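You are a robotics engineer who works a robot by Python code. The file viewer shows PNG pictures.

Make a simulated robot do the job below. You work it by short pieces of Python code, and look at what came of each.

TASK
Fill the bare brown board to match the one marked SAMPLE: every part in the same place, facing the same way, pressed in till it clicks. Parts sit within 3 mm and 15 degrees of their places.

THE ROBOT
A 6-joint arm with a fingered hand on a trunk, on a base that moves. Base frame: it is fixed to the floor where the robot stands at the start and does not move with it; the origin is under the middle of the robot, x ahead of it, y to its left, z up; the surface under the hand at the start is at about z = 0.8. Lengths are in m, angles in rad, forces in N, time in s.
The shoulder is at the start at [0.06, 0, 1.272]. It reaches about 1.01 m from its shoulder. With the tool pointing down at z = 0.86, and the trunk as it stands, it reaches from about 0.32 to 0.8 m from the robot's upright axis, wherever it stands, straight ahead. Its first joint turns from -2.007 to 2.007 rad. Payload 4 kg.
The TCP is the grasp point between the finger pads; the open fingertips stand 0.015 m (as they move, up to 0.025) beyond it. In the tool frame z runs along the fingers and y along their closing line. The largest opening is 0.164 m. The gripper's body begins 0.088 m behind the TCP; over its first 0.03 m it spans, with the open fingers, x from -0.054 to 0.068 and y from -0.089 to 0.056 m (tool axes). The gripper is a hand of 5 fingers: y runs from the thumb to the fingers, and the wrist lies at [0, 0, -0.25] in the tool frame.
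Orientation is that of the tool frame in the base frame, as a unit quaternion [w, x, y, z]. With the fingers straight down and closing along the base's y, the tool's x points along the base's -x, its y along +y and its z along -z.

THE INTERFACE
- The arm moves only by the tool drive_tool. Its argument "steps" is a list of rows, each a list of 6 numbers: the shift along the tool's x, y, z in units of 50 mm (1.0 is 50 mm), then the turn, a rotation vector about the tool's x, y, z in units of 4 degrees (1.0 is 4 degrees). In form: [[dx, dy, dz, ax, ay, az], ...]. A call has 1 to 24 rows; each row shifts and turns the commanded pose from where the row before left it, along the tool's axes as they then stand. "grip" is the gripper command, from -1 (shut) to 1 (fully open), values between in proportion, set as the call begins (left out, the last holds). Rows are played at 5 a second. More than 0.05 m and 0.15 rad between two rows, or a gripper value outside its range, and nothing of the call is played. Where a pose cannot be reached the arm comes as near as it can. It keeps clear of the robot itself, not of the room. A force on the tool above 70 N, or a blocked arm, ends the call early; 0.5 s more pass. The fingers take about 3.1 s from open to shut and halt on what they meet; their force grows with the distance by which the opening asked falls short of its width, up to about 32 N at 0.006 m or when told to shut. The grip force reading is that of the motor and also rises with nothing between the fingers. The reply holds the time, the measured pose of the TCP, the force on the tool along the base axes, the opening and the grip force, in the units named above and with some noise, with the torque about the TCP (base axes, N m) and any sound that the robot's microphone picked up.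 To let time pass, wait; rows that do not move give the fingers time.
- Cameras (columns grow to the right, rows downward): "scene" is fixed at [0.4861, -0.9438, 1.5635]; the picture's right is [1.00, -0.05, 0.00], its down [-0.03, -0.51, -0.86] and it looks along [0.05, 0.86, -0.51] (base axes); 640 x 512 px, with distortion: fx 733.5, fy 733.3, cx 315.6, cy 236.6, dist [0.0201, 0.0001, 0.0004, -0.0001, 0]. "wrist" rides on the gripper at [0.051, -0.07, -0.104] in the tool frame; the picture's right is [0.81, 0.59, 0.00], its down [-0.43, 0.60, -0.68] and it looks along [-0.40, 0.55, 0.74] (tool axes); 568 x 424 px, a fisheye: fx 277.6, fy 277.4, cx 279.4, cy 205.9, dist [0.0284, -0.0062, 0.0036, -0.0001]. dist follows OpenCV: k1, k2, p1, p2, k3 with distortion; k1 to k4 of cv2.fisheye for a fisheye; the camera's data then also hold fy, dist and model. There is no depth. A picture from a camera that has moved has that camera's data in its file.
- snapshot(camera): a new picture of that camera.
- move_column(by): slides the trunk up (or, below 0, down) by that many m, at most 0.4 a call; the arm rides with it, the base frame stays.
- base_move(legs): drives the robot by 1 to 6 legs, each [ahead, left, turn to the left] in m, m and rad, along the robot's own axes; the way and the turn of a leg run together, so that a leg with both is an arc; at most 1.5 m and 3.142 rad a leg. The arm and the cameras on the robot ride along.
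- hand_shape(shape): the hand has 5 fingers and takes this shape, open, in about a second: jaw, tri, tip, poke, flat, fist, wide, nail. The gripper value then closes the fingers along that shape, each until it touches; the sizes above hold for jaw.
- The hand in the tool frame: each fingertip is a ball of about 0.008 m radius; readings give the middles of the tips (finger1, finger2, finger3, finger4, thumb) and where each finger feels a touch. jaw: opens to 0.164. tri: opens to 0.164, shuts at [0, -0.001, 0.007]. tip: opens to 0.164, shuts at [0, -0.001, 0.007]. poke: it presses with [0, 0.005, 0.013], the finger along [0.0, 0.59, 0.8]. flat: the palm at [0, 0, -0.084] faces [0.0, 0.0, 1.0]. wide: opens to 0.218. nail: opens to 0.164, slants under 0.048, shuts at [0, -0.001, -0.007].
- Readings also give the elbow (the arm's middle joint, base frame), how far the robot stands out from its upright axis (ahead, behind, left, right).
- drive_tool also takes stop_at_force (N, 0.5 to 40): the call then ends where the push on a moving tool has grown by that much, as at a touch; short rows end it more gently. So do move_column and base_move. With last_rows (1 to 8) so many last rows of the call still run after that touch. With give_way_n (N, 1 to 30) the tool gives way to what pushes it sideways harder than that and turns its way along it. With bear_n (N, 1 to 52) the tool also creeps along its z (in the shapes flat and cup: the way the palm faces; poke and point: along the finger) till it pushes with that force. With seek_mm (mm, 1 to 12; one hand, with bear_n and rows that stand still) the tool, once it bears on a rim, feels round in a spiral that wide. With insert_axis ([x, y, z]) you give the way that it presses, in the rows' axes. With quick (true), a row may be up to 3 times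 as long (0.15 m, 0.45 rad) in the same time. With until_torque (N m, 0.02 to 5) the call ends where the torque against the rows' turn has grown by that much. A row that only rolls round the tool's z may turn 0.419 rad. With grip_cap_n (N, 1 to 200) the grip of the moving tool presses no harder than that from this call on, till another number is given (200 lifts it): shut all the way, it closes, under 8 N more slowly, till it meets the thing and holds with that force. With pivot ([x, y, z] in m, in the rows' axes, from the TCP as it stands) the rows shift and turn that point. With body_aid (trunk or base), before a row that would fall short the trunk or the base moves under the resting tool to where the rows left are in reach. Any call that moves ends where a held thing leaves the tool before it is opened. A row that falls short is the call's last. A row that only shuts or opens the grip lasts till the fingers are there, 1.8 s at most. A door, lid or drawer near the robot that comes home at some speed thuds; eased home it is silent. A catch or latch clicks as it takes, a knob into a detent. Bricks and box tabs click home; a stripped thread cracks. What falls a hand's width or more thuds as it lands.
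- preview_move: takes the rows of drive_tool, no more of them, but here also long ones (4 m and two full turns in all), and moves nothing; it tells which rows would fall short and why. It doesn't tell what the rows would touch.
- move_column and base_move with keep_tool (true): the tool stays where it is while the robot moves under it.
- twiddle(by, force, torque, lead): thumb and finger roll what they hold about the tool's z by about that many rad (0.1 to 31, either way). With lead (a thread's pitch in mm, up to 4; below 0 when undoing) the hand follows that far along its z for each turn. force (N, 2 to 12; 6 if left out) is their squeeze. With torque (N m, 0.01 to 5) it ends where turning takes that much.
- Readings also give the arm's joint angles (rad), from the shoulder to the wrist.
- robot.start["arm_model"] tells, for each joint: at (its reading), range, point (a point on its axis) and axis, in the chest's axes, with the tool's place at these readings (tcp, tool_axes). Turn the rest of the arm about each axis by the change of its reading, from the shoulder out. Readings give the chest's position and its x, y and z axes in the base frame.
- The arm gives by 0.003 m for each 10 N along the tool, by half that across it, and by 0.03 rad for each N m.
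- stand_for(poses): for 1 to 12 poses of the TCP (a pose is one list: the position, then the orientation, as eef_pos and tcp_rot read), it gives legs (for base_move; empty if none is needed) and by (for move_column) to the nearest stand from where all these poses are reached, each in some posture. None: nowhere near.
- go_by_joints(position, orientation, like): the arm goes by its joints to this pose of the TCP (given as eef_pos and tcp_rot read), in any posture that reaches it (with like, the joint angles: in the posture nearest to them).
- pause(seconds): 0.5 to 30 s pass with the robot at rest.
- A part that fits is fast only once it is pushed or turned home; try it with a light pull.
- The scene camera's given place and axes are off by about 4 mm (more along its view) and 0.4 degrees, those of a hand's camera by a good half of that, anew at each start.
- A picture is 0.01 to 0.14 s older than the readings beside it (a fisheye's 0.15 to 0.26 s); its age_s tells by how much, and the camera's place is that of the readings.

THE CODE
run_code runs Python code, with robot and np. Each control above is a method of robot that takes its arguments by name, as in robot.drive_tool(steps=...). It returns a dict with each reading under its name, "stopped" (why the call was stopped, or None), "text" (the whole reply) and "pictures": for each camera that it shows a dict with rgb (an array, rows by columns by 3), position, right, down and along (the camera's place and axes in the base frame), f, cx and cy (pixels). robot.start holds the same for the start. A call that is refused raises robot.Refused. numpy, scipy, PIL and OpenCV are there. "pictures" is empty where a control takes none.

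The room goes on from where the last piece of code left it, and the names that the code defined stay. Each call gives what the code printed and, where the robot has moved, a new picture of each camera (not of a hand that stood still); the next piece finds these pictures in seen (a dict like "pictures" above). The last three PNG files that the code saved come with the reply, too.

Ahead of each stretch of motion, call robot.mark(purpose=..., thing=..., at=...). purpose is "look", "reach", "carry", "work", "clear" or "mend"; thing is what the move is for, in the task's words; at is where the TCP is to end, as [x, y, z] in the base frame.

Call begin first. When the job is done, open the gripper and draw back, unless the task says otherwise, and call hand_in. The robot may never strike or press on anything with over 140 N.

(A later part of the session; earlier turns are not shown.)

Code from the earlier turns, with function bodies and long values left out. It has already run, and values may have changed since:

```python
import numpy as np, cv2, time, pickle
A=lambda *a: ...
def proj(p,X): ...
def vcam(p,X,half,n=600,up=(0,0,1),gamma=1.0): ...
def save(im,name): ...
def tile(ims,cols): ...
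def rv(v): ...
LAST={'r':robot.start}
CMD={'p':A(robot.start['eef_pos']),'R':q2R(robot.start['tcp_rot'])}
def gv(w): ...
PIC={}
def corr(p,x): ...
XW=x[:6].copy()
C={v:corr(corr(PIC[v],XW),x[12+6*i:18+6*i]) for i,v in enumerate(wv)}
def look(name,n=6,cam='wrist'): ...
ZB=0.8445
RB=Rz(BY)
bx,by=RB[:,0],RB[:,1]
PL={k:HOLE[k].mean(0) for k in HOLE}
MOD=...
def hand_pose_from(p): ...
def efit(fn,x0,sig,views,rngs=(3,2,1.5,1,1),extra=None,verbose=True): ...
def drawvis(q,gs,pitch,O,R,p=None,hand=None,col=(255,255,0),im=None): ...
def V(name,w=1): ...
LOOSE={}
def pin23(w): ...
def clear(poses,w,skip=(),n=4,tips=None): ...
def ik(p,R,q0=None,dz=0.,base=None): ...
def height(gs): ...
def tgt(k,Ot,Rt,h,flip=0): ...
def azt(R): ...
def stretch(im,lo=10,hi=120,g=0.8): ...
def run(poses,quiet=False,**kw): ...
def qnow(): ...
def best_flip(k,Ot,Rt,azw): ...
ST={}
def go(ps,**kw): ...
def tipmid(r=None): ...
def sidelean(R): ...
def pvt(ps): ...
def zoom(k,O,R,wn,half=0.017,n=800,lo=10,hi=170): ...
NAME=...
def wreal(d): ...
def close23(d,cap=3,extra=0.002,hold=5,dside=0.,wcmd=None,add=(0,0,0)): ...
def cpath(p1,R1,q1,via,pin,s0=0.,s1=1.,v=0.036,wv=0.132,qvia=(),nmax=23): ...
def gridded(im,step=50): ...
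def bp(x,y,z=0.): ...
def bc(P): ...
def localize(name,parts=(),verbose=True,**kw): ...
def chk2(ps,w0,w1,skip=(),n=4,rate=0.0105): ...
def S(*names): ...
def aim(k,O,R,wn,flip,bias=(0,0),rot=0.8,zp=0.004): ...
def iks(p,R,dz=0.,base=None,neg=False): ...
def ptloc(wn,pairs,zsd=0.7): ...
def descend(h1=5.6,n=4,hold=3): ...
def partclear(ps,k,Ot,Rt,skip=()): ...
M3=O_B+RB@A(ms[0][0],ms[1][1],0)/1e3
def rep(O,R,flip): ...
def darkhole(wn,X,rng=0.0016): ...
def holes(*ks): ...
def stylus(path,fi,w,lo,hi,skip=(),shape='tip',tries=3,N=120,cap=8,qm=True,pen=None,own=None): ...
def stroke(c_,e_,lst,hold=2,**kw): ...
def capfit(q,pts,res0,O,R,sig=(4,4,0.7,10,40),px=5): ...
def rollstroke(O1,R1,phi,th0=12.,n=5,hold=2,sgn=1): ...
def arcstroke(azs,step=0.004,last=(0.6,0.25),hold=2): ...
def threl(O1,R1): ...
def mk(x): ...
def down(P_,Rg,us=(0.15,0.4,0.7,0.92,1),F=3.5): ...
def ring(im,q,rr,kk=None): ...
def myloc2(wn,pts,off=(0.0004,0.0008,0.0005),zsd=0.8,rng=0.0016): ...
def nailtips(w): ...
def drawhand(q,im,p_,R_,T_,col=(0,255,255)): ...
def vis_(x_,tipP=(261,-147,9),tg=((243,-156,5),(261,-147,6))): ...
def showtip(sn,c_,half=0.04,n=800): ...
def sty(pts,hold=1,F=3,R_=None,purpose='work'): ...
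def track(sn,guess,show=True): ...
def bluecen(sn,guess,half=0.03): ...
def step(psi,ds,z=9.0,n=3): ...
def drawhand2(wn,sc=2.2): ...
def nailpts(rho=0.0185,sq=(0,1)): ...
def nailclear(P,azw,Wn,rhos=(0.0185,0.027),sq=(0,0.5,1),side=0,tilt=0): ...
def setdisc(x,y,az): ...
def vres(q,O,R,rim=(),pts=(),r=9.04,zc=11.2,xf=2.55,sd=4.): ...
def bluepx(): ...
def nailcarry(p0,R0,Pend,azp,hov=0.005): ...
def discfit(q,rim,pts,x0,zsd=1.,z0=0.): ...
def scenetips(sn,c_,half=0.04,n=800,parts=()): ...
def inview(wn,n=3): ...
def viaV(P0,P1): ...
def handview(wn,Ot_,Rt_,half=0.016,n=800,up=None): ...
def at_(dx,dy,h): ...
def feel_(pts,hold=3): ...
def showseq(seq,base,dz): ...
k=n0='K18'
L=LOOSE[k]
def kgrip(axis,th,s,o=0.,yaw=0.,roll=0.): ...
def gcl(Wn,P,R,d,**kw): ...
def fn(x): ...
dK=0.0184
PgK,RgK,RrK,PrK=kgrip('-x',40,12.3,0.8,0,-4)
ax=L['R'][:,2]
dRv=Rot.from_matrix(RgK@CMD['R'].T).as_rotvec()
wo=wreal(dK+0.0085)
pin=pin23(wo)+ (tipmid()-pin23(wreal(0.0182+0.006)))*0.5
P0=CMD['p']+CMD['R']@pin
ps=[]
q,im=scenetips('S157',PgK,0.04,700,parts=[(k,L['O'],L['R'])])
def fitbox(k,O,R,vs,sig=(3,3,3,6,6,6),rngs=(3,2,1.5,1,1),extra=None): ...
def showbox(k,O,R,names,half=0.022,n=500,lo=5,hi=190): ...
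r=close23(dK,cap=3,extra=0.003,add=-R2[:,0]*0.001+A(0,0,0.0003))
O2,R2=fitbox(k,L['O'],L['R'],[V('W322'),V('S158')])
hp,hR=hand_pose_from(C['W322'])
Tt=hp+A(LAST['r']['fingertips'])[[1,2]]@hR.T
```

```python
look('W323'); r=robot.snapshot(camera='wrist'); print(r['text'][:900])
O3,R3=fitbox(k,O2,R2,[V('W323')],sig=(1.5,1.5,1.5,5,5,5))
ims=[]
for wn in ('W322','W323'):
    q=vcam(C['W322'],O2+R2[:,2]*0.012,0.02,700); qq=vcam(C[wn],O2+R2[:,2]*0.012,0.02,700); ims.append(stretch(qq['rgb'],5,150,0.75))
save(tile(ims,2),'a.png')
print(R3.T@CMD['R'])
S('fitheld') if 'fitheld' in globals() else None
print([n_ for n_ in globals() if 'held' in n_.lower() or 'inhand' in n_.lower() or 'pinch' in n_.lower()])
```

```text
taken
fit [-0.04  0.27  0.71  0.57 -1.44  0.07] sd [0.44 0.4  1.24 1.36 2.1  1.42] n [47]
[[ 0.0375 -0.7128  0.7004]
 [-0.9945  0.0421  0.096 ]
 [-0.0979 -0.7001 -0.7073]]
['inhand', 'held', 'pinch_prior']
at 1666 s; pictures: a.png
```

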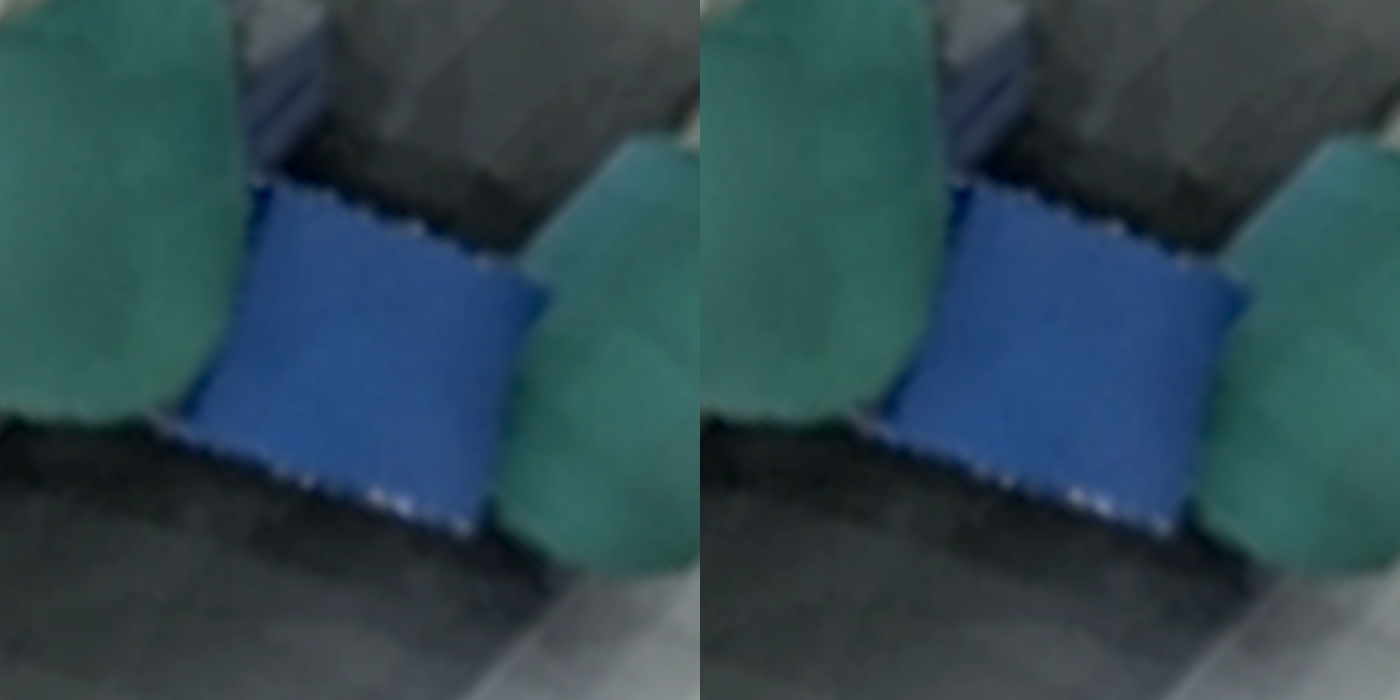

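```python
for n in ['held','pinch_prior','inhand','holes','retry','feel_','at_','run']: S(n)
hp,hR=hand_pose_from(C['W323']); Ot=hR.T@(O2-hp); Rt=hR.T@R2; LK=LOOSE.pop('K18'); print(np.round(Ot*1e3,1),M3)
viaK=lambda P0,P1:[(0.06,P0+A(0,0,0.014)-bx*0.003),(0.16,P0+A(0,0,0.045)+bx*0.02+by*0.015),(0.45,bp(-20,-220,120)),(0.8,bp(-60,-40,115)),(0.93,P1+A(0,0,0.022))]
flip=best_flip(k,Ot,Rt,187); p,R=tgt(k,Ot,Rt,0.012,flip); q1,m=iks(p,R); print(flip,np.round(azt(R),1),sidelean(R),np.round(q1,2),np.round(qnow(),2),np.round(iks(p,R,neg=True)[0],2))
```

```text
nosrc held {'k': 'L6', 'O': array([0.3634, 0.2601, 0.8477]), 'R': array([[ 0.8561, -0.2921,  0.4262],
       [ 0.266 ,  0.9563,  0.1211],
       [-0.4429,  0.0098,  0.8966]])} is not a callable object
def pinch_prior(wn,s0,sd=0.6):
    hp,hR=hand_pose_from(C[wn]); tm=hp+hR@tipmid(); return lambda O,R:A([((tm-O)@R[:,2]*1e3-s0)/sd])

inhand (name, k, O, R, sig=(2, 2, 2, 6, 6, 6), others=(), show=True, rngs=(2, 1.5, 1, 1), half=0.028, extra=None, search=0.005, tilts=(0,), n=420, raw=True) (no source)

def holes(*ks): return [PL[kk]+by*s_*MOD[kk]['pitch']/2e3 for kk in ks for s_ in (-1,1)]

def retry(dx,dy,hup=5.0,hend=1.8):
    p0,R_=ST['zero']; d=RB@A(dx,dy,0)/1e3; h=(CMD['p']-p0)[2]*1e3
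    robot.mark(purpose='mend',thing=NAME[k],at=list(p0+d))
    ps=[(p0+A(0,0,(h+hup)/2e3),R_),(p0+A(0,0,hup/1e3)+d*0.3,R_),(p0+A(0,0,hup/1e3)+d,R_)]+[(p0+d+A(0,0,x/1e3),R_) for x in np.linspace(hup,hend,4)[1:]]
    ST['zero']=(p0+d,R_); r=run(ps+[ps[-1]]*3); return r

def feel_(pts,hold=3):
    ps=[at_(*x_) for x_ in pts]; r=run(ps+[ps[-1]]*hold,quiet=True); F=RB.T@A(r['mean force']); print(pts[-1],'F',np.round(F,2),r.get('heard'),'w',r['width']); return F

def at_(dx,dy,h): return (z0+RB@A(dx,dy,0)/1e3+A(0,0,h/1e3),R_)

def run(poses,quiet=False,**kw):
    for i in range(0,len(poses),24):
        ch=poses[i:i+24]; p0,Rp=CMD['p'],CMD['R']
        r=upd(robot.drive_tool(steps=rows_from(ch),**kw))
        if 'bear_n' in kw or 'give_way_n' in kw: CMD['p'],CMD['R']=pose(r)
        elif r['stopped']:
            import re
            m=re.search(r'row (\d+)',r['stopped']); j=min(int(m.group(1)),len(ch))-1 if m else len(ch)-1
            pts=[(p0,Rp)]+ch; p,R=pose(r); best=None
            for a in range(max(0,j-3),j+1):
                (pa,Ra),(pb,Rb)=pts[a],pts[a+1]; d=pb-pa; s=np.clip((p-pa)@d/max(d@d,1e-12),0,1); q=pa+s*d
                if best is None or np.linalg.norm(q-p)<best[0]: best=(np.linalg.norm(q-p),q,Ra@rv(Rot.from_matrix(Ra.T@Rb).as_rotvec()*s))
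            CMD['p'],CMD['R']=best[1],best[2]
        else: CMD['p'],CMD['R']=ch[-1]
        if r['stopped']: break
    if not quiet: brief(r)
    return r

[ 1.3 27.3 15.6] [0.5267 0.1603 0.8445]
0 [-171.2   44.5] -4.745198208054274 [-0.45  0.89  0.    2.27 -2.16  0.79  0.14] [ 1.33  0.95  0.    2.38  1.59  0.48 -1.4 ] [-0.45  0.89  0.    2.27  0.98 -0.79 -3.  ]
at 1666 s; pictures: none, as the robot has not moved
```

```python
p,R=tgt(k,Ot,Rt,0.016,flip); q1,m=iks(p,R); pin=tipmid(); P0=CMD['p']+CMD['R']@pin; P1=p+R@pin; w=LAST['r']['width']
via=[(0.05,P0+A(0,0,0.014)-bx*0.002),(0.14,P0+A(0,0,0.045)+bx*0.02+by*0.012),(0.42,bp(-45,-240,125)),(0.75,bp(-68,-50,128)),(0.92,P1+A(0,0,0.022))]
ps=cpath(p,R,q1,via,pin,s0=0.07,s1=0.94,wv=0.19,v=0.036,nmax=40); print(len(ps))
print(chk2(ps,w,w,n=5)); print(partclear(ps,k,Ot,Rt))
qq=qnow()
for p_,R_ in ps:
    qq=ik(p_,R_,qq)[0]; print(np.round(qq,2),np.round(bc(p_+R_@pin)),np.round(azt(R_)),round(sidelean(R_)),clear([(p_,R_)],w,n=1))
print(pvt(ps[:24]))
```

```text
26
[(11.6, 'bC19', 'f2.0', 25), (15.3, 'plate', 'f2.n', 0), (17.3, 'table', 'f3.n', 0), (19.0, 'board', 'f2.0', 25), (26.1, 'bC13', 'f2.0', 25)]
[(3.0, 'plate', 0), (12.0, 'board', 25), (25.8, 'bC13', 25), (26.6, 'bC19', 25), (37.2, 'bV12', 25)]
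[ 1.34  0.91  0.    2.41  1.59  0.48 -1.4 ] [-123. -377.   32.] [-48.  16.] 24 [(15.3, 'plate', 'f2.n', 0)]
[ 1.31  0.84  0.    2.42  1.46  0.49 -1.35] [-112. -372.   52.] [-41.  14.] 26 [(26.6, 'plate', 'f3.n', 0)]
[ 1.26  0.8   0.    2.39  1.26  0.5  -1.27] [ -99. -363.   67.] [-30.  12.] 27 [(36.9, 'plate', 'f3.n', 0)]
[ 1.19  0.76  0.    2.36  1.08  0.52 -1.19] [ -90. -352.   79.] [-19.  11.] 27 [(44.5, 'table', 'f4.0', 0)]
[ 1.11  0.72  0.    2.34  0.92  0.53 -1.13] [ -81. -338.   89.] [-8.  9.] 27 [(49.8, 'table', 'f4.0', 0)]
[ 1.02  0.69  0.    2.31  0.77  0.54 -1.07] [ -73. -323.   99.] [3. 8.] 25 [(54.0, 'plate', 'f4.0', 0)]
[ 0.92  0.67  0.    2.29  0.63  0.56 -1.01] [ -65. -307.  107.] [14.  7.] 23 [(58.6, 'plate', 'f4.0', 0)]
[ 0.83  0.64  0.    2.26  0.5   0.57 -0.95] [ -58. -291.  114.] [25.  7.] 21 [(68.1, 'plate', 'f4.0', 0)]
[ 0.73  0.63  0.    2.24  0.36  0.58 -0.9 ] [ -52. -274.  119.] [35.  7.] 18 [(78.5, 'plate', 'f4.0', 0)]
[ 0.63  0.62  0.    2.21  0.23  0.59 -0.84] [ -48. -257.  123.] [45.  8.] 15 [(88.0, 'plate', 'f4.0', 0)]
[ 0.53  0.62  0.    2.19  0.09  0.6  -0.79] [ -45. -240.  125.] [54. 10.] 12 [(96.0, 'plate', 'f4.0', 0)]
[ 0.43  0.62  0.    2.17 -0.05  0.61 -0.73] [ -44. -224.  126.] [64. 12.] 9 [(99.4, 'plate', 'f3.n', 0)]
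[ 0.32  0.63  0.    2.16 -0.18  0.62 -0.67] [ -44. -206.  126.] [74. 15.] 7 [(100.3, 'plate', 'f3.n', 0)]
[ 0.22  0.63  0.    2.15 -0.31  0.64 -0.62] [ -45. -187.  126.] [83. 17.] 5 [(92.4, 'bC10', 'f3.1', 0)]
[ 0.12  0.64  0.    2.15 -0.45  0.65 -0.57] [ -48. -167.  127.] [93. 20.] 3 [(77.8, 'bC10', 'f3.1', 0)]
[ 0.02  0.65  0.    2.15 -0.58  0.66 -0.51] [ -50. -147.  127.] [103.  23.] 1 [(67.7, 'bC10', 'f3.1', 0)]
[-0.08  0.66  0.    2.16 -0.72  0.67 -0.45] [ -54. -127.  127.] [113.  27.] -1 [(58.1, 'bC15', 'f3.0', 0)]
[-0.17  0.67  0.    2.16 -0.86  0.68 -0.4 ] [ -57. -107.  128.] [123.  30.] -2 [(52.6, 'bC15', 'f3.0', 0)]
[-0.26  0.68  0.    2.18 -1.01  0.69 -0.33] [-61. -87. 128.] [133.  33.] -3 [(52.4, 'bC15', 'f3.n', 0)]
[-0.34  0.7   0.    2.2  -1.17  0.71 -0.27] [-65. -67. 128.] [143.  37.] -4 [(51.4, 'bL14', 'f3.0', 0)]
[-0.4   0.71  0.    2.23 -1.35  0.72 -0.19] [-68. -49. 128.] [154.  40.] -5 [(50.7, 'bL14', 'f3.n', 0)]
[-0.45  0.73  0.    2.25 -1.55  0.74 -0.11] [-71. -30. 124.] [164.  43.] -5 [(46.6, 'bC19', 'f2.0', 0)]
[-0.48  0.77  0.    2.27 -1.77  0.76 -0.02] [-75.  -9. 114.] [175.  45.] -5 [(37.5, 'bC19', 'f2.0', 0)]
[-0.48  0.81  0.    2.29 -2.01  0.78  0.08] [-77.   3. 100.] [-176.   45.] -5 [(28.6, 'bC19', 'f2.0', 0)]
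[-0.45  0.85  0.    2.3  -2.16  0.79  0.14] [-77.   4.  86.] [-171.   45.] -5 [(17.8, 'bC19', 'f2.0', 0)]
[-0.45  0.88  0.    2.28 -2.16  0.79  0.14] [-77.   4.  75.] [-171.   45.] -5 [(11.6, 'bC19', 'f2.0', 0)]
every row is in reach
at 1668 s; pictures: scene, wrist
```

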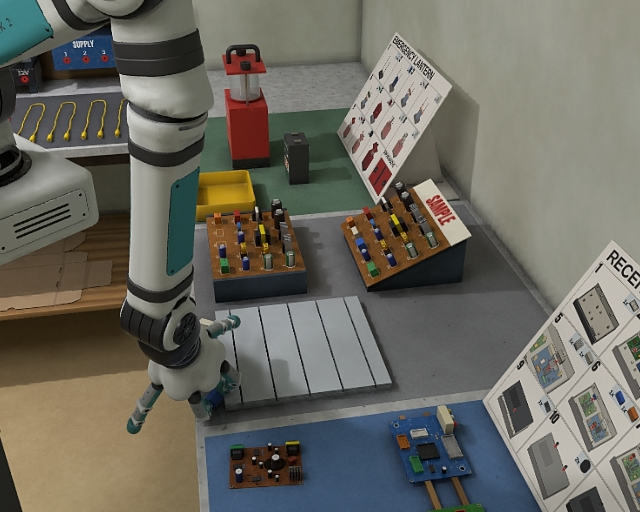

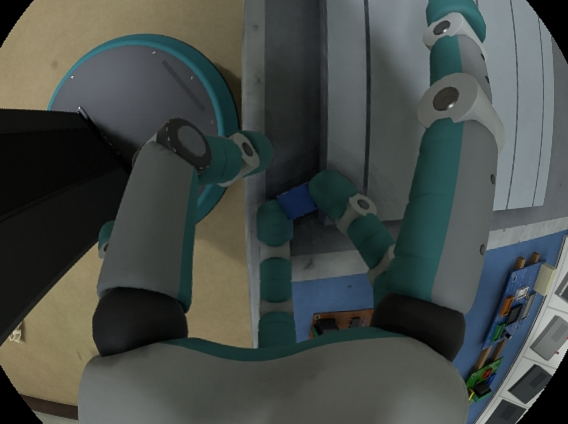

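```python
robot.mark(purpose='carry',thing=NAME[k],at=list(ps[-1][0]))
psK=ps; first=[(CMD['p']+A(0,0,0.004)-bx*0.0005,CMD['R'])]+psK[:4]
r=go(first); print(r['stopped'],r.get('touch'),np.round(A(r['fingertips'])[[1,2,4]]*1e3,1).tolist())
look('W324',3); look('S159',3,'scene')
hp,hR=hand_pose_from(C['W324']); O3,R3=fitbox(k,hp+hR@Ot,hR@Rt,[V('W324')],sig=(2,2,2,6,6,6)); showbox(k,O3,R3,['W324','S159'])
```

```text
t 1669.9 p [ 0.3886 -0.0972  0.8866] err [-0.8 -0.   0.5] rot [-0.   0.2  0.3] F [-0.3, -0.1, 0.3] w 0.0306 gf 2.6   {2: [10.3, 18.0, 7.8], 3: [-9.1, 16.5, 6.5]}
  q [1.194, 0.757, 0.0, 2.361, 1.056, 0.524, -1.18]
None [None, [0.0103, 0.018, 0.0078], [-0.0091, 0.0165, 0.0065], None, None] [[16.1, 18.3, 6.8], [-15.8, 16.3, 5.9], [-0.1, -19.7, 4.5]]
fit [-0.65  0.07  1.44  1.81  1.48  0.96] sd [0.6  0.36 1.22 1.91 1.42 1.38] n [51]
at 1672 s; pictures: scene, wrist, a.png
```

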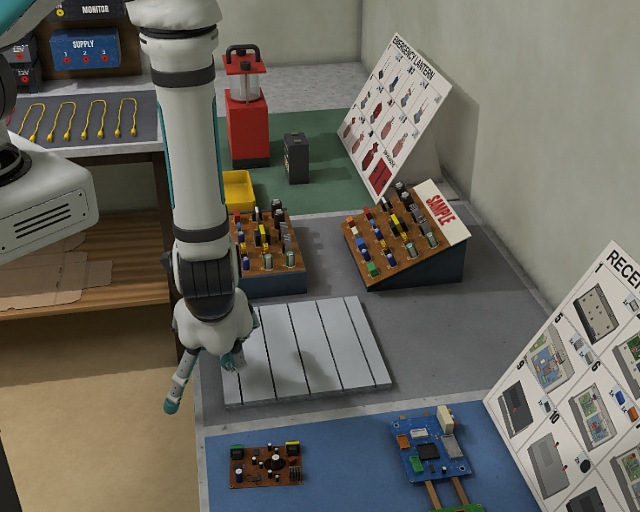

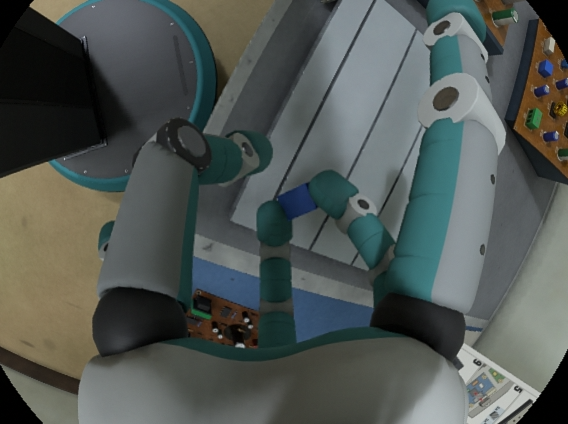

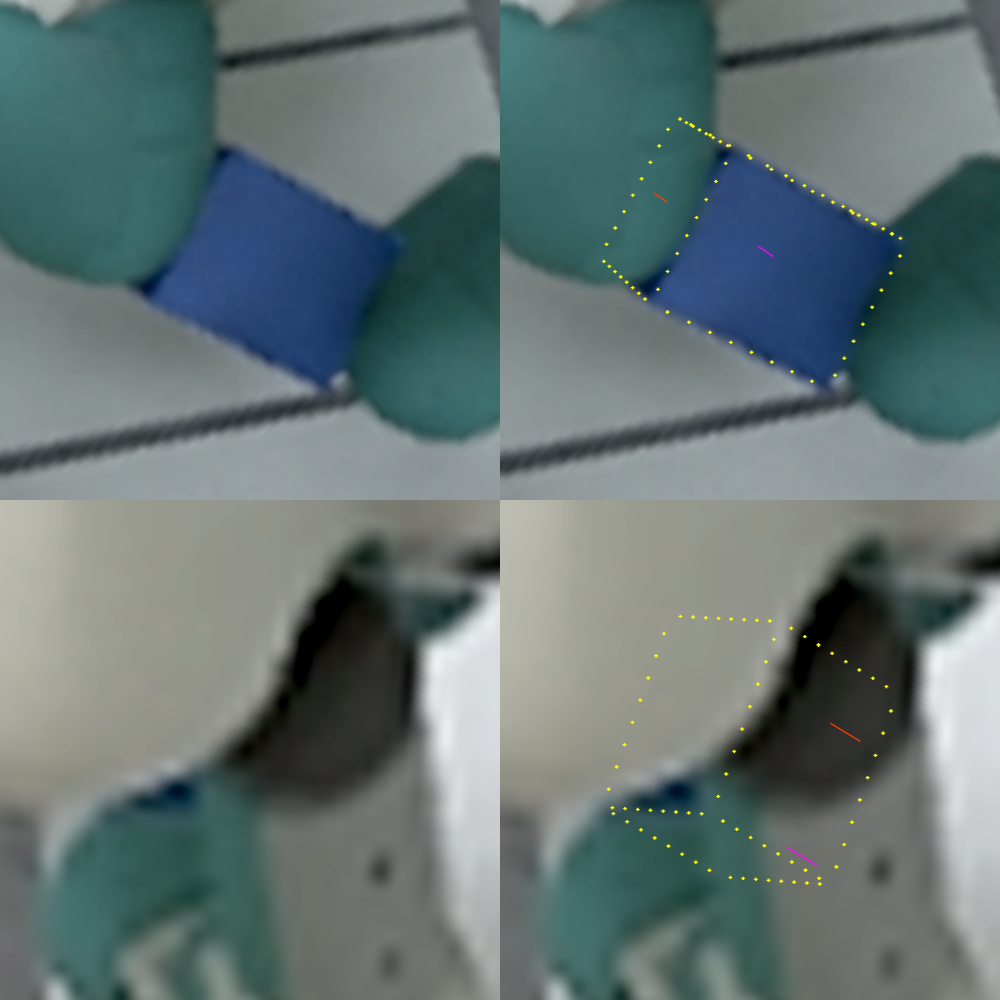

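```python
r=go(psK[4:]+[psK[-1]]*2); print(r['stopped'],r.get('touch'),np.round(A(r['fingertips'])[[1,2,4]]*1e3,1).tolist())
look('W325'); look('S160',6,'scene')
try: localize('W325')
except Exception as e: print('loc',e)
hp,hR=hand_pose_from(C['W325']); print(np.round((hp-CMD['p'])*1e3,1),np.round((hand_pose_from(corr(PIC['W325'],XW))[0]-CMD['p'])*1e3,1))
O3,R3=hp+hR@Ot,hR@Rt; rep(O3,R3,flip); showbox(k,O3,R3,['W325','S160'],half=0.03,n=700)
```

```text
t 1679.4 p [0.3807 0.2558 0.8923] err [-2.7 -0.7  1.6] rot [-0.1  0.2  0.2] F [0.2, 0.04, -0.01] w 0.0306 gf 2.9   {2: [10.0, 17.9, 7.0], 3: [-7.7, 17.0, 6.2]}
  q [-0.452, 0.871, 0.0, 2.295, -2.162, 0.791, 0.143]
None [None, [0.01, 0.0179, 0.007], [-0.0077, 0.017, 0.0062], None, None] [[16.1, 18.3, 6.8], [-15.8, 16.3, 5.9], [-0.1, -19.7, 4.5]]
localize: too few
[-3.3  1.9  0.7] [-3.3  1.9  0.7]
off [-3.1  2.2 16.7] pins [-3.1  2.1 12.7] rot [-0.2  0.2  0.2]
at 1684 s; pictures: scene, wrist, a.png
```

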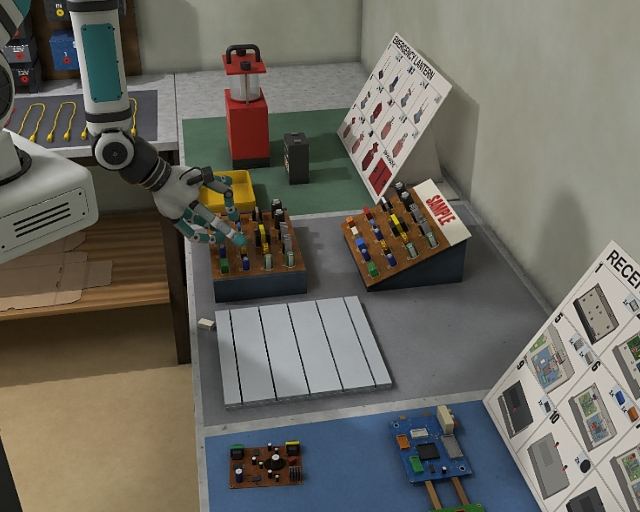

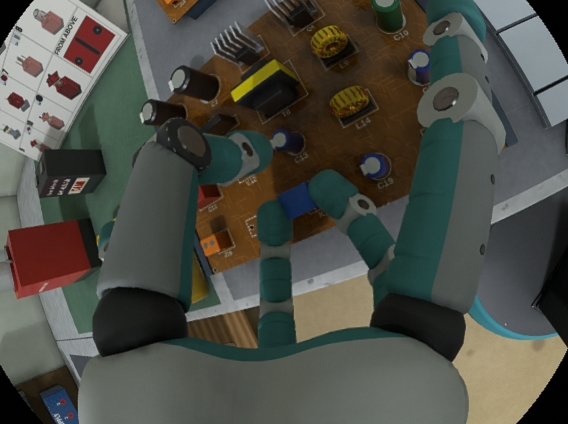

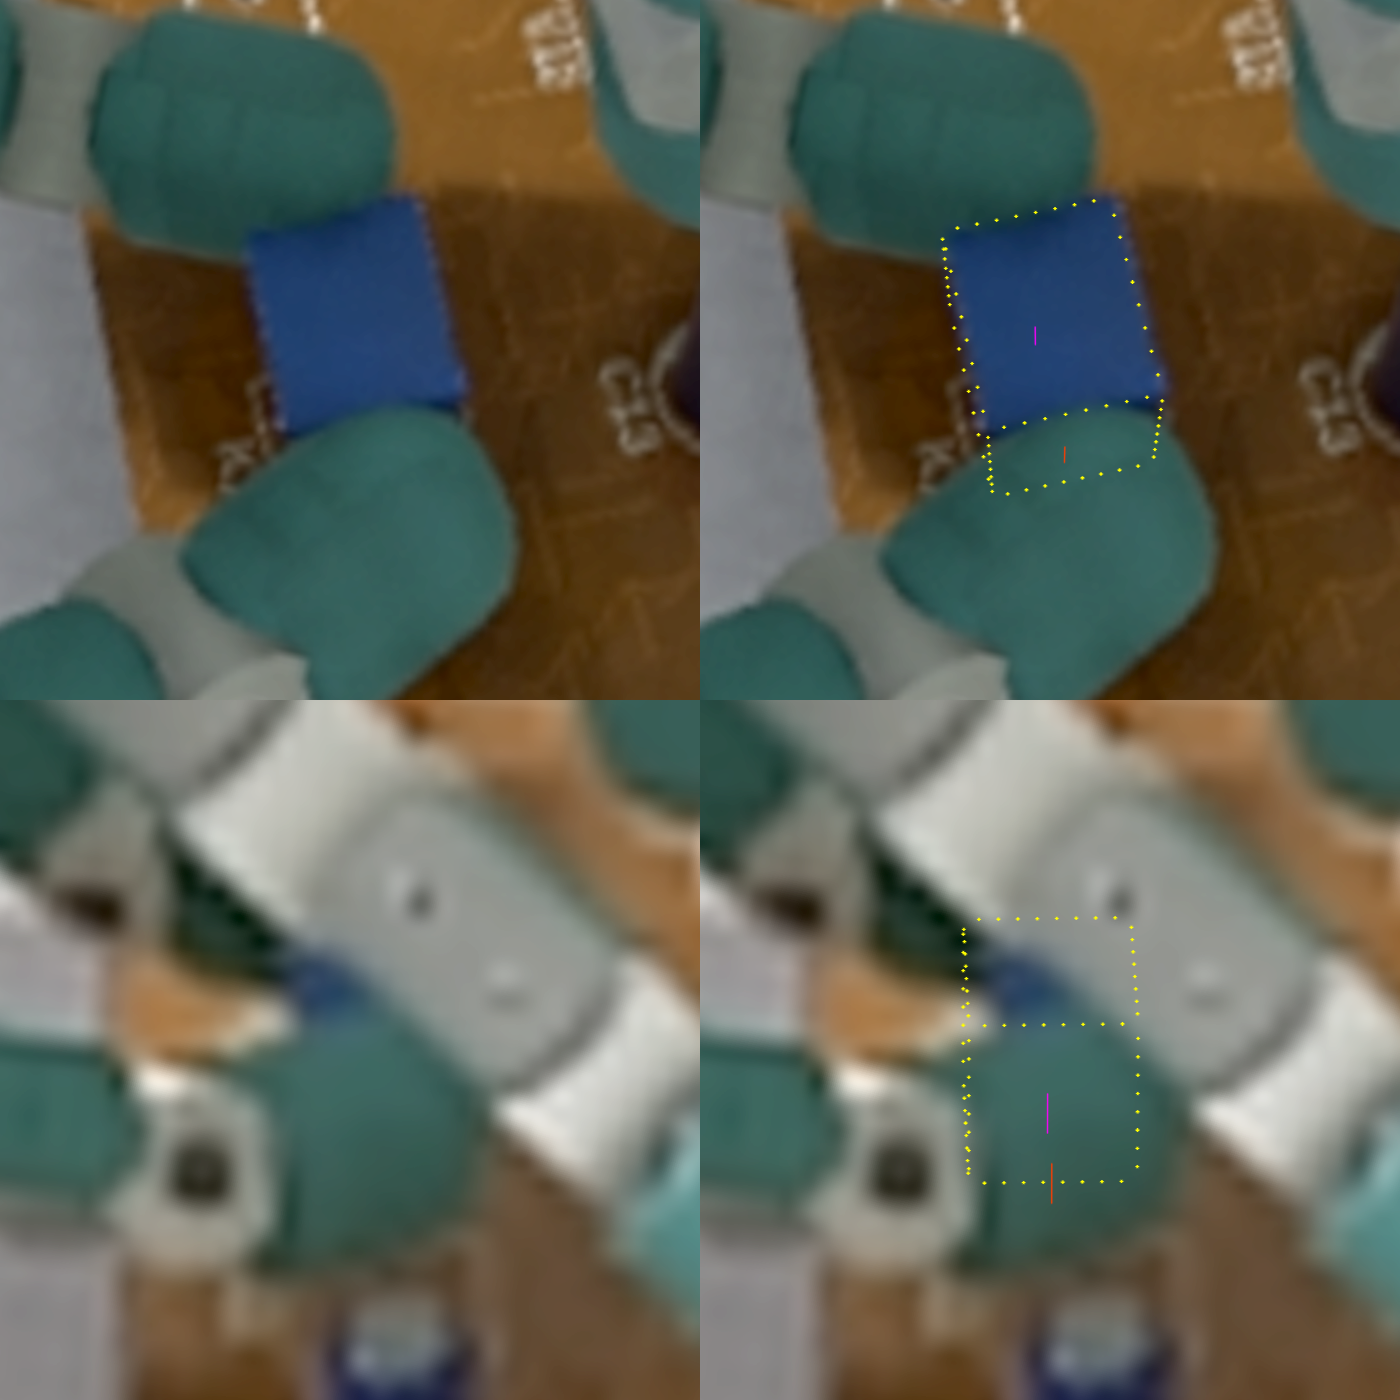

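```python
import inspect
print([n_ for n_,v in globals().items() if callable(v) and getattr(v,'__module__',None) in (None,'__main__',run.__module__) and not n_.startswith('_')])
C['W325']=corr(PIC['W325'],XW)
def topview(wn,c,half=0.06,n=900,z=ZB):
    g=np.linspace(-half,half,n); U,W_=np.meshgrid(g,g); X=A(c[0],c[1],z)+(-U[...,None]*by-W_[...,None]*bx)
    uv_=proj(C[wn],X.reshape(-1,3)).reshape(n,n,2).astype(np.float32); return cv2.remap(PIC[wn]['rgb'],uv_[...,0],uv_[...,1],cv2.INTER_CUBIC)
c_=bp(-60,10,45.5)
a_=stretch(topview('W325',c_,0.07),3,110,0.8); b_=stretch(topview('W319',c_,0.07),3,140,0.8)
save(np.concatenate([gridded(a_),gridded(b_)],1),'a.png')
```

```text
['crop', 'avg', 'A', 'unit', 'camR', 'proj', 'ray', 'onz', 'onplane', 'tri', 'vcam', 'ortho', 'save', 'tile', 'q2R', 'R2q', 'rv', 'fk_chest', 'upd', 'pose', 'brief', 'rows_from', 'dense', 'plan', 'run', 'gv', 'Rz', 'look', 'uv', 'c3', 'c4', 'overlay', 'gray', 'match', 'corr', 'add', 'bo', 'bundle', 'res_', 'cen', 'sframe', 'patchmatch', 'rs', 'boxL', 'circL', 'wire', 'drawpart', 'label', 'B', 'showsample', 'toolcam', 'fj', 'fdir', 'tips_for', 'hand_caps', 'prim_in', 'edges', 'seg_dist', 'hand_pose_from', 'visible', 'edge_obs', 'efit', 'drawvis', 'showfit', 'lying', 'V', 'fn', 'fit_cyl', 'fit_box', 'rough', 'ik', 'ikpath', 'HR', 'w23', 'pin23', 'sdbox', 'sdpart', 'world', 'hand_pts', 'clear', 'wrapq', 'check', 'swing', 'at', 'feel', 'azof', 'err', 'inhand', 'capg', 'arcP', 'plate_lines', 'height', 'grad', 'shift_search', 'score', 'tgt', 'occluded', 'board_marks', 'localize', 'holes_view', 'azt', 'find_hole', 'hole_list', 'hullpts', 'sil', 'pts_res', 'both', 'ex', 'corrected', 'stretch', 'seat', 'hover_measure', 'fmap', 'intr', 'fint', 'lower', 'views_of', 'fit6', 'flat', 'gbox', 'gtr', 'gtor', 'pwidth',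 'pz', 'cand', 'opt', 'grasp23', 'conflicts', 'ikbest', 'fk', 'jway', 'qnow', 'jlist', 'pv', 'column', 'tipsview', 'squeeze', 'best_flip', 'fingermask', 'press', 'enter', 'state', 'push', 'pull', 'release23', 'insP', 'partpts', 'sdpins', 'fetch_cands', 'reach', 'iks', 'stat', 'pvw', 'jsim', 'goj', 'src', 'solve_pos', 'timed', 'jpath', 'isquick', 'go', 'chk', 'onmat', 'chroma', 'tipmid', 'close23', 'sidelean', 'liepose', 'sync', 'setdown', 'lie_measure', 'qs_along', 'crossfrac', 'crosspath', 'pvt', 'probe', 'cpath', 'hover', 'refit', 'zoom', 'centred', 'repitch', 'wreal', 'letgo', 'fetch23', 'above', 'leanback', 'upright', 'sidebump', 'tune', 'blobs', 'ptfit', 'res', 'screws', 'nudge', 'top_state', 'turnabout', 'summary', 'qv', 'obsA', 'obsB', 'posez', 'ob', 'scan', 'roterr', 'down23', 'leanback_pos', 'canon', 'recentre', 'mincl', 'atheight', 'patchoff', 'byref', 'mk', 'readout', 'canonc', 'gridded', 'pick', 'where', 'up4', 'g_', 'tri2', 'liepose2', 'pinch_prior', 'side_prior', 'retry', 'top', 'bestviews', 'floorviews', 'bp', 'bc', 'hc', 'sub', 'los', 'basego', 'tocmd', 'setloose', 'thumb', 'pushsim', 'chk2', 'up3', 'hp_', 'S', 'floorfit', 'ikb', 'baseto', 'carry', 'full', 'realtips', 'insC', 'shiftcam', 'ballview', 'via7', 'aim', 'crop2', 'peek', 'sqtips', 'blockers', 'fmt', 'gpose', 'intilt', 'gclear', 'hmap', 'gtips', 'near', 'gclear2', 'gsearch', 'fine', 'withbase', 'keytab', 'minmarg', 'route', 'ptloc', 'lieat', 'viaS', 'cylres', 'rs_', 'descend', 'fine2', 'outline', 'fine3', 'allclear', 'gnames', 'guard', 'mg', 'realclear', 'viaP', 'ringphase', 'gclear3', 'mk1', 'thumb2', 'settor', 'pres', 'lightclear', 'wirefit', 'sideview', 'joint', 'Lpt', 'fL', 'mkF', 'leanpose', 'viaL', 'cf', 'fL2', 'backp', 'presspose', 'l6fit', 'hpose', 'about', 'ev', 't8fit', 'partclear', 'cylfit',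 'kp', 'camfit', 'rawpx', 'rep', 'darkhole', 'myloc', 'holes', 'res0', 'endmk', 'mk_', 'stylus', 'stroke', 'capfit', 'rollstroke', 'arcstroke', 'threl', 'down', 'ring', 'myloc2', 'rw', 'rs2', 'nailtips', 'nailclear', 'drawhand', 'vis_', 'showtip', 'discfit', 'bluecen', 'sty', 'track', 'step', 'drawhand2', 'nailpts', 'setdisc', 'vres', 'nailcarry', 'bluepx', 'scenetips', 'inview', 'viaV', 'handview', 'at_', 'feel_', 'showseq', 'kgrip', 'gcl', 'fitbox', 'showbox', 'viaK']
at 1684 s; pictures: a.png
```

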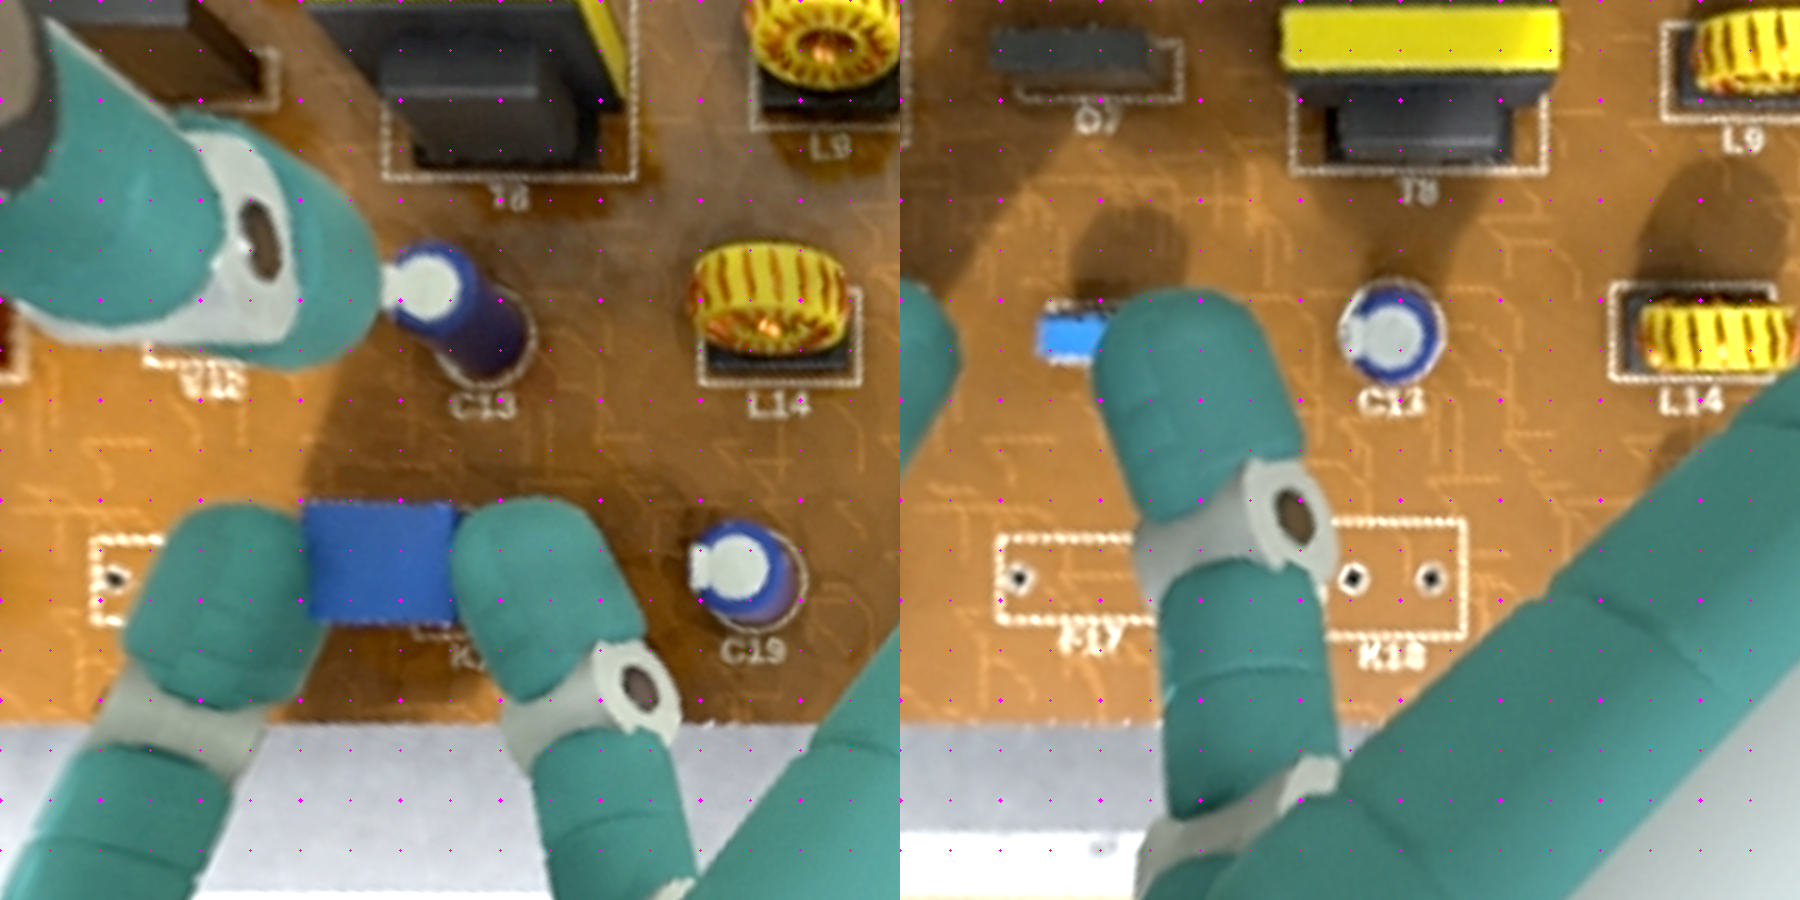

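```python
C['W319']=corr(PIC['W319'],XW)
prs=[]
for X_ in holes('K18')+holes('F17')[1:]:
    u,c_2,o_=darkhole('W319',X_,0.002); print(round(c_2,2),round(o_,2)); prs.append((X_,u))
ptloc('W319',prs)
def hpimg(wn,c,half,n):
    g=np.log(topview(wn,c,half,n).astype(np.float32)[...,2]+12); return (cv2.GaussianBlur(g,(0,0),1.0)-cv2.GaussianBlur(g,(0,0),n/half/2*0.0015)).astype(np.float32)
def refloc(wn,ref,pts,rng=0.003,zsd=1.0,minc=0.6):
    for it in range(2):
        prs=[]; out=[]
        for (x_,y_,hx,hy) in pts:
            c=bp(x_,y_,45.5); half=0.016; n=321; s=2*half/(n-1); m=n//2; a,b=int(hy/1e3/s),int(hx/1e3/s); e=int(rng/s)
            I,J=hpimg(wn,c,half,n),hpimg(ref,c,half,n); t=J[m-b:m+b+1,m-a:m+a+1]; M=cv2.matchTemplate(I[m-b-e:m+b+e+1,m-a-e:m+a+e+1],t,cv2.TM_CCOEFF_NORMED)
            _,v,_,lc=cv2.minMaxLoc(M); d=-(lc[0]-e)*s*by-(lc[1]-e)*s*bx; out.append((round(v,2),np.round(RB.T@d*1e3,1)[:2].tolist()))
            if v>minc: prs.append((c,proj(C[wn],(c+d)[None])[0]))
        print(out); ptloc(wn,prs,zsd=zsd)
    hp,hR=hand_pose_from(C[wn]); print('hand-cmd',np.round(RB.T@(hp-CMD['p'])*1e3,1)); return hp,hR
ptsK=[(-53,3.5,3,6.5),(-52.5,-43,3,6.5),(-20,-1,3.5,6),(-78,62.5,7.5,4),(-13,-49,3,5),(-47,-52,3.5,5),(-16,17,3,4)]
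hp,hR=refloc('W325','W319',ptsK)
```

```text
0.92 1.99
0.95 1.95
0.9 1.88
camera shift [ 1.75  0.55 -0.52] res [-0.3   0.07 -0.11  0.05  0.42 -0.17]
[(0.9, [-2.3, 1.0]), (0.96, [-2.4, 1.5]), (0.89, [-2.6, 1.0]), (0.84, [-2.1, 0.5]), (0.87, [-2.7, 1.6]), (0.52, [-2.3, 0.4]), (0.91, [-2.8, 0.9])]
camera shift [ 2.2  -1.3   1.38] res [-0.03  0.12  0.07 -0.11 -0.09  0.1  -0.04  0.1   0.15 -0.11 -0.12 -0.13]
[(0.89, [-0.0, -0.1]), (0.96, [0.0, 0.1]), (0.89, [-0.0, -0.1]), (0.85, [0.0, 0.0]), (0.87, [0.0, 0.1]), (0.52, [0.1, -1.2]), (0.91, [-0.1, 0.0])]
camera shift [-0.03 -0.06  0.17] res [-0.12  0.06  0.08 -0.05 -0.1   0.11  0.05 -0.06  0.1   0.01 -0.02 -0.09]
hand-cmd [-1.   0.7  2.3]
at 1684 s; pictures: none, as the robot has not moved
```

```python
def contact_prior(wn,sd=0.35):
    hp,hR=hand_pose_from(C[wn]); tm=hp+hR@PIC[wn]['tips'][[1,2]].mean(0); return lambda O,R:A([((tm-O)@R[:,1]*1e3)/sd])
O3,R3=fitbox(k,hp+hR@Ot,hR@Rt,[V('W325')],sig=(2,2,2,3,3,3),extra=contact_prior('W325')); rep(O3,R3,flip)
Tt=hp+A(LAST['r']['fingertips'])[[1,2]]@hR.T; print('tips in part',np.round((Tt-O3)@R3*1e3,1).tolist())
vd=R3.T@(C['W325']['position']-O3); print('camera in part frame',np.round(vd*1e3,1))
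ims=[]
for wn in ('W325','W324'):
    h_,R_h=hand_pose_from(C[wn]); Ow=h_+R_h@(hR.T@(O3-hp)); Rw=R_h@hR.T@R3
    q=vcam(C[wn],Ow+Rw[:,2]*0.012,0.015,800); q['rgb']=stretch(q['rgb'],5,150,0.75); ims+=[q['rgb'],drawvis(q,MOD[k]['g'],MOD[k]['pitch'],Ow,Rw)]
save(tile(ims,2),'a.png')
```

```text
fit [ 0.03 -0.05  0.34  0.44 -2.26 -0.57] sd [0.12 0.4  0.86 2.19 0.91 0.91] n [46]
off [-0.8  0.5 18.6] pins [-0.7  0.5 14.6] rot [-0.  -2.1 -0.4]
tips in part [[1.0, -15.7, 11.0], [0.6, 15.9, 15.6]]
camera in part frame [ -8.4 -62.6 150.4]
at 1684 s; pictures: a.png
```

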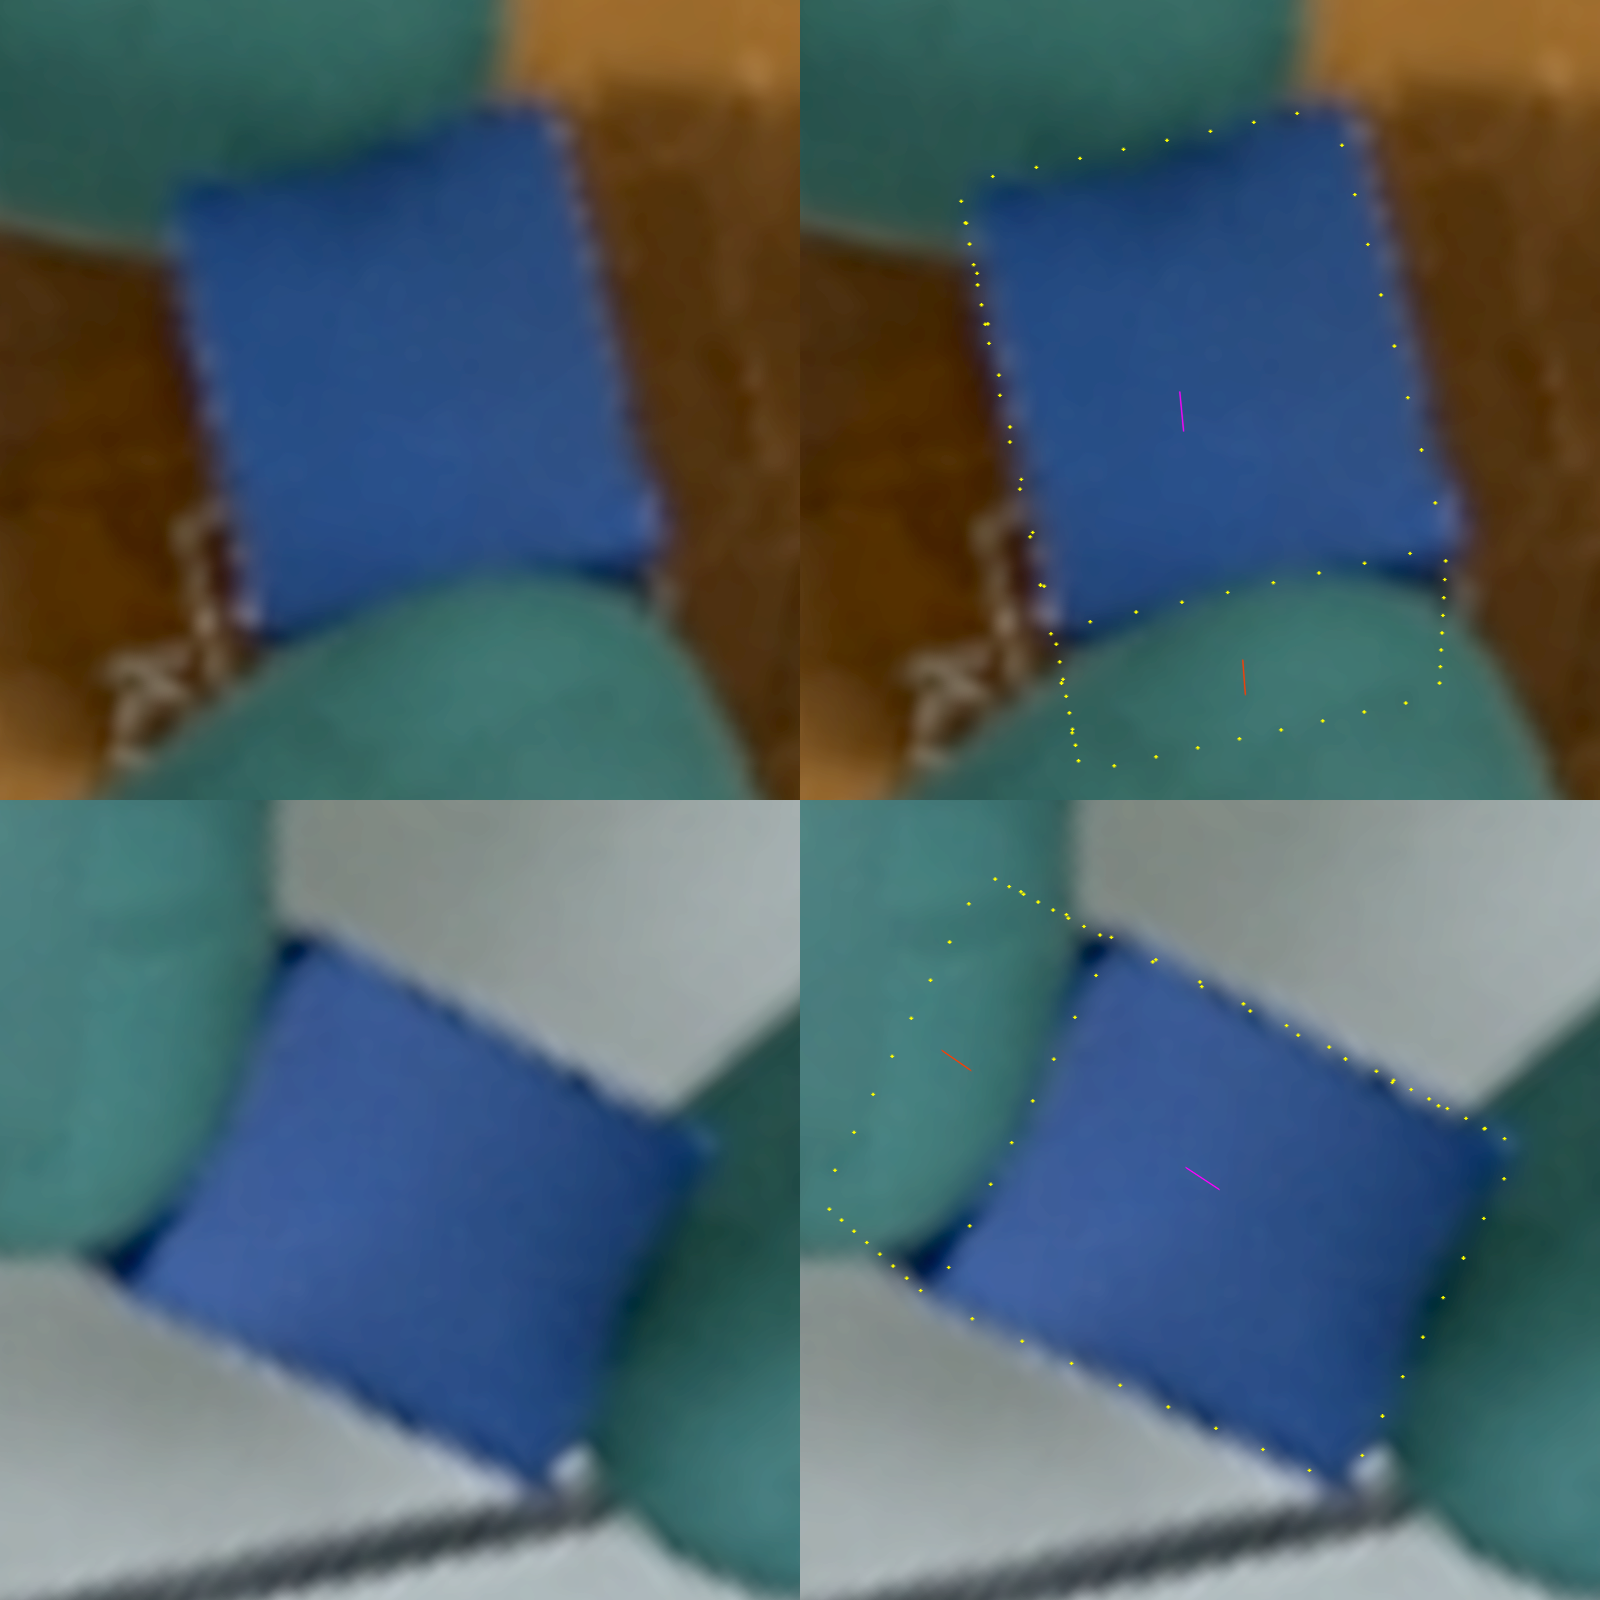

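```python
top_=O3+R3[:,2]*0.0155; R4=R3@rv(A(0,np.radians(-1.2),0)); O4=top_-R4[:,2]*0.0155; rep(O4,R4,flip); print(np.round(R4.T@(C['W325']['position']-O4)*1e3,1))
Ot,Rt=hR.T@(O4-hp),hR.T@R4
print(aim(k,O4,R4,'W325',flip)); z0,R_=ST['zero']; print(np.round(azt(R_),1),clear([(z0+A(0,0,0.0023),R_)],LAST['r']['width'],n=3,tips=A(LAST['r']['fingertips'])))
r=descend(6.2)
look('W326'); hp,hR=refloc('W326','W319',ptsK)
O3,R3=hp+hR@Ot,hR@Rt; rep(O3,R3,flip)
O3,R3=fitbox(k,O3,R3,[V('W326')],sig=(1,1,1,1,1,2),extra=contact_prior('W326')); rep(O3,R3,flip)
save(np.concatenate([gridded(stretch(topview('W326',PL[k],0.04),3,110,0.8)),drawvis(dict(vcam(C['W326'],O3+R3[:,2]*0.012,0.02,900)),MOD[k]['g'],MOD[k]['pitch'],O3,R3)],1),'a.png')
```

```text
off [-0.5  0.5 18.6] pins [-0.2  0.5 14.7] rot [-0.  -3.3 -0.4]
[ -5.5 -62.6 150.5]
18.648912597988843
[-171.1   41.9] [(2.9, 'board', 'f2.0', 0), (6.8, 'bC19', 'f2.1', 0), (10.8, 'bC13', 'th.n', 0)]
t 1685.3 p [0.3841 0.2563 0.8789] err [-1.1  0.   1. ] rot [-0.3  0.2  0.2] F [-0.22, -0.17, 0.04] w 0.0305 gf 2.7   {2: [10.2, 17.4, 7.8], 3: [-9.7, 17.0, 5.1]}
[(0.91, [-1.5, 0.7]), (0.94, [-1.4, 1.1]), (0.92, [-1.6, 0.6]), (0.9, [-1.2, 0.3]), (0.85, [-1.7, 1.2]), (0.55, [-1.4, 0.1]), (0.92, [-1.8, 0.6])]
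camera shift [ 1.34 -1.    1.09] res [-0.08 -0.09  0.11  0.   -0.16  0.2   0.02  0.07  0.16 -0.09 -0.1  -0.12]
[(0.91, [0.0, 0.0]), (0.95, [0.0, 0.1]), (0.92, [-0.0, -0.1]), (0.9, [0.0, 0.0]), (0.85, [0.0, 0.1]), (0.55, [0.1, -1.0]), (0.92, [-0.1, -0.1])]
camera shift [-0.03 -0.07  0.17] res [ 0.   -0.01  0.08 -0.05 -0.11  0.13  0.05 -0.07  0.1   0.01 -0.13 -0.02]
hand-cmd [0.  0.8 1.7]
off [1.  0.2 5.7] pins [1.  0.2 1.7] rot [ 0.1 -0.6 -0.1]
fit [ 0.08  0.11  0.01  0.02 -0.02 -0.32] sd [0.19 0.3  0.67 0.95 0.98 1.14] n [38]
off [1.1 0.3 5.7] pins [1.1 0.3 1.7] rot [ 0.1 -0.7 -0.5]
at 1687 s; pictures: scene, wrist, a.png
```

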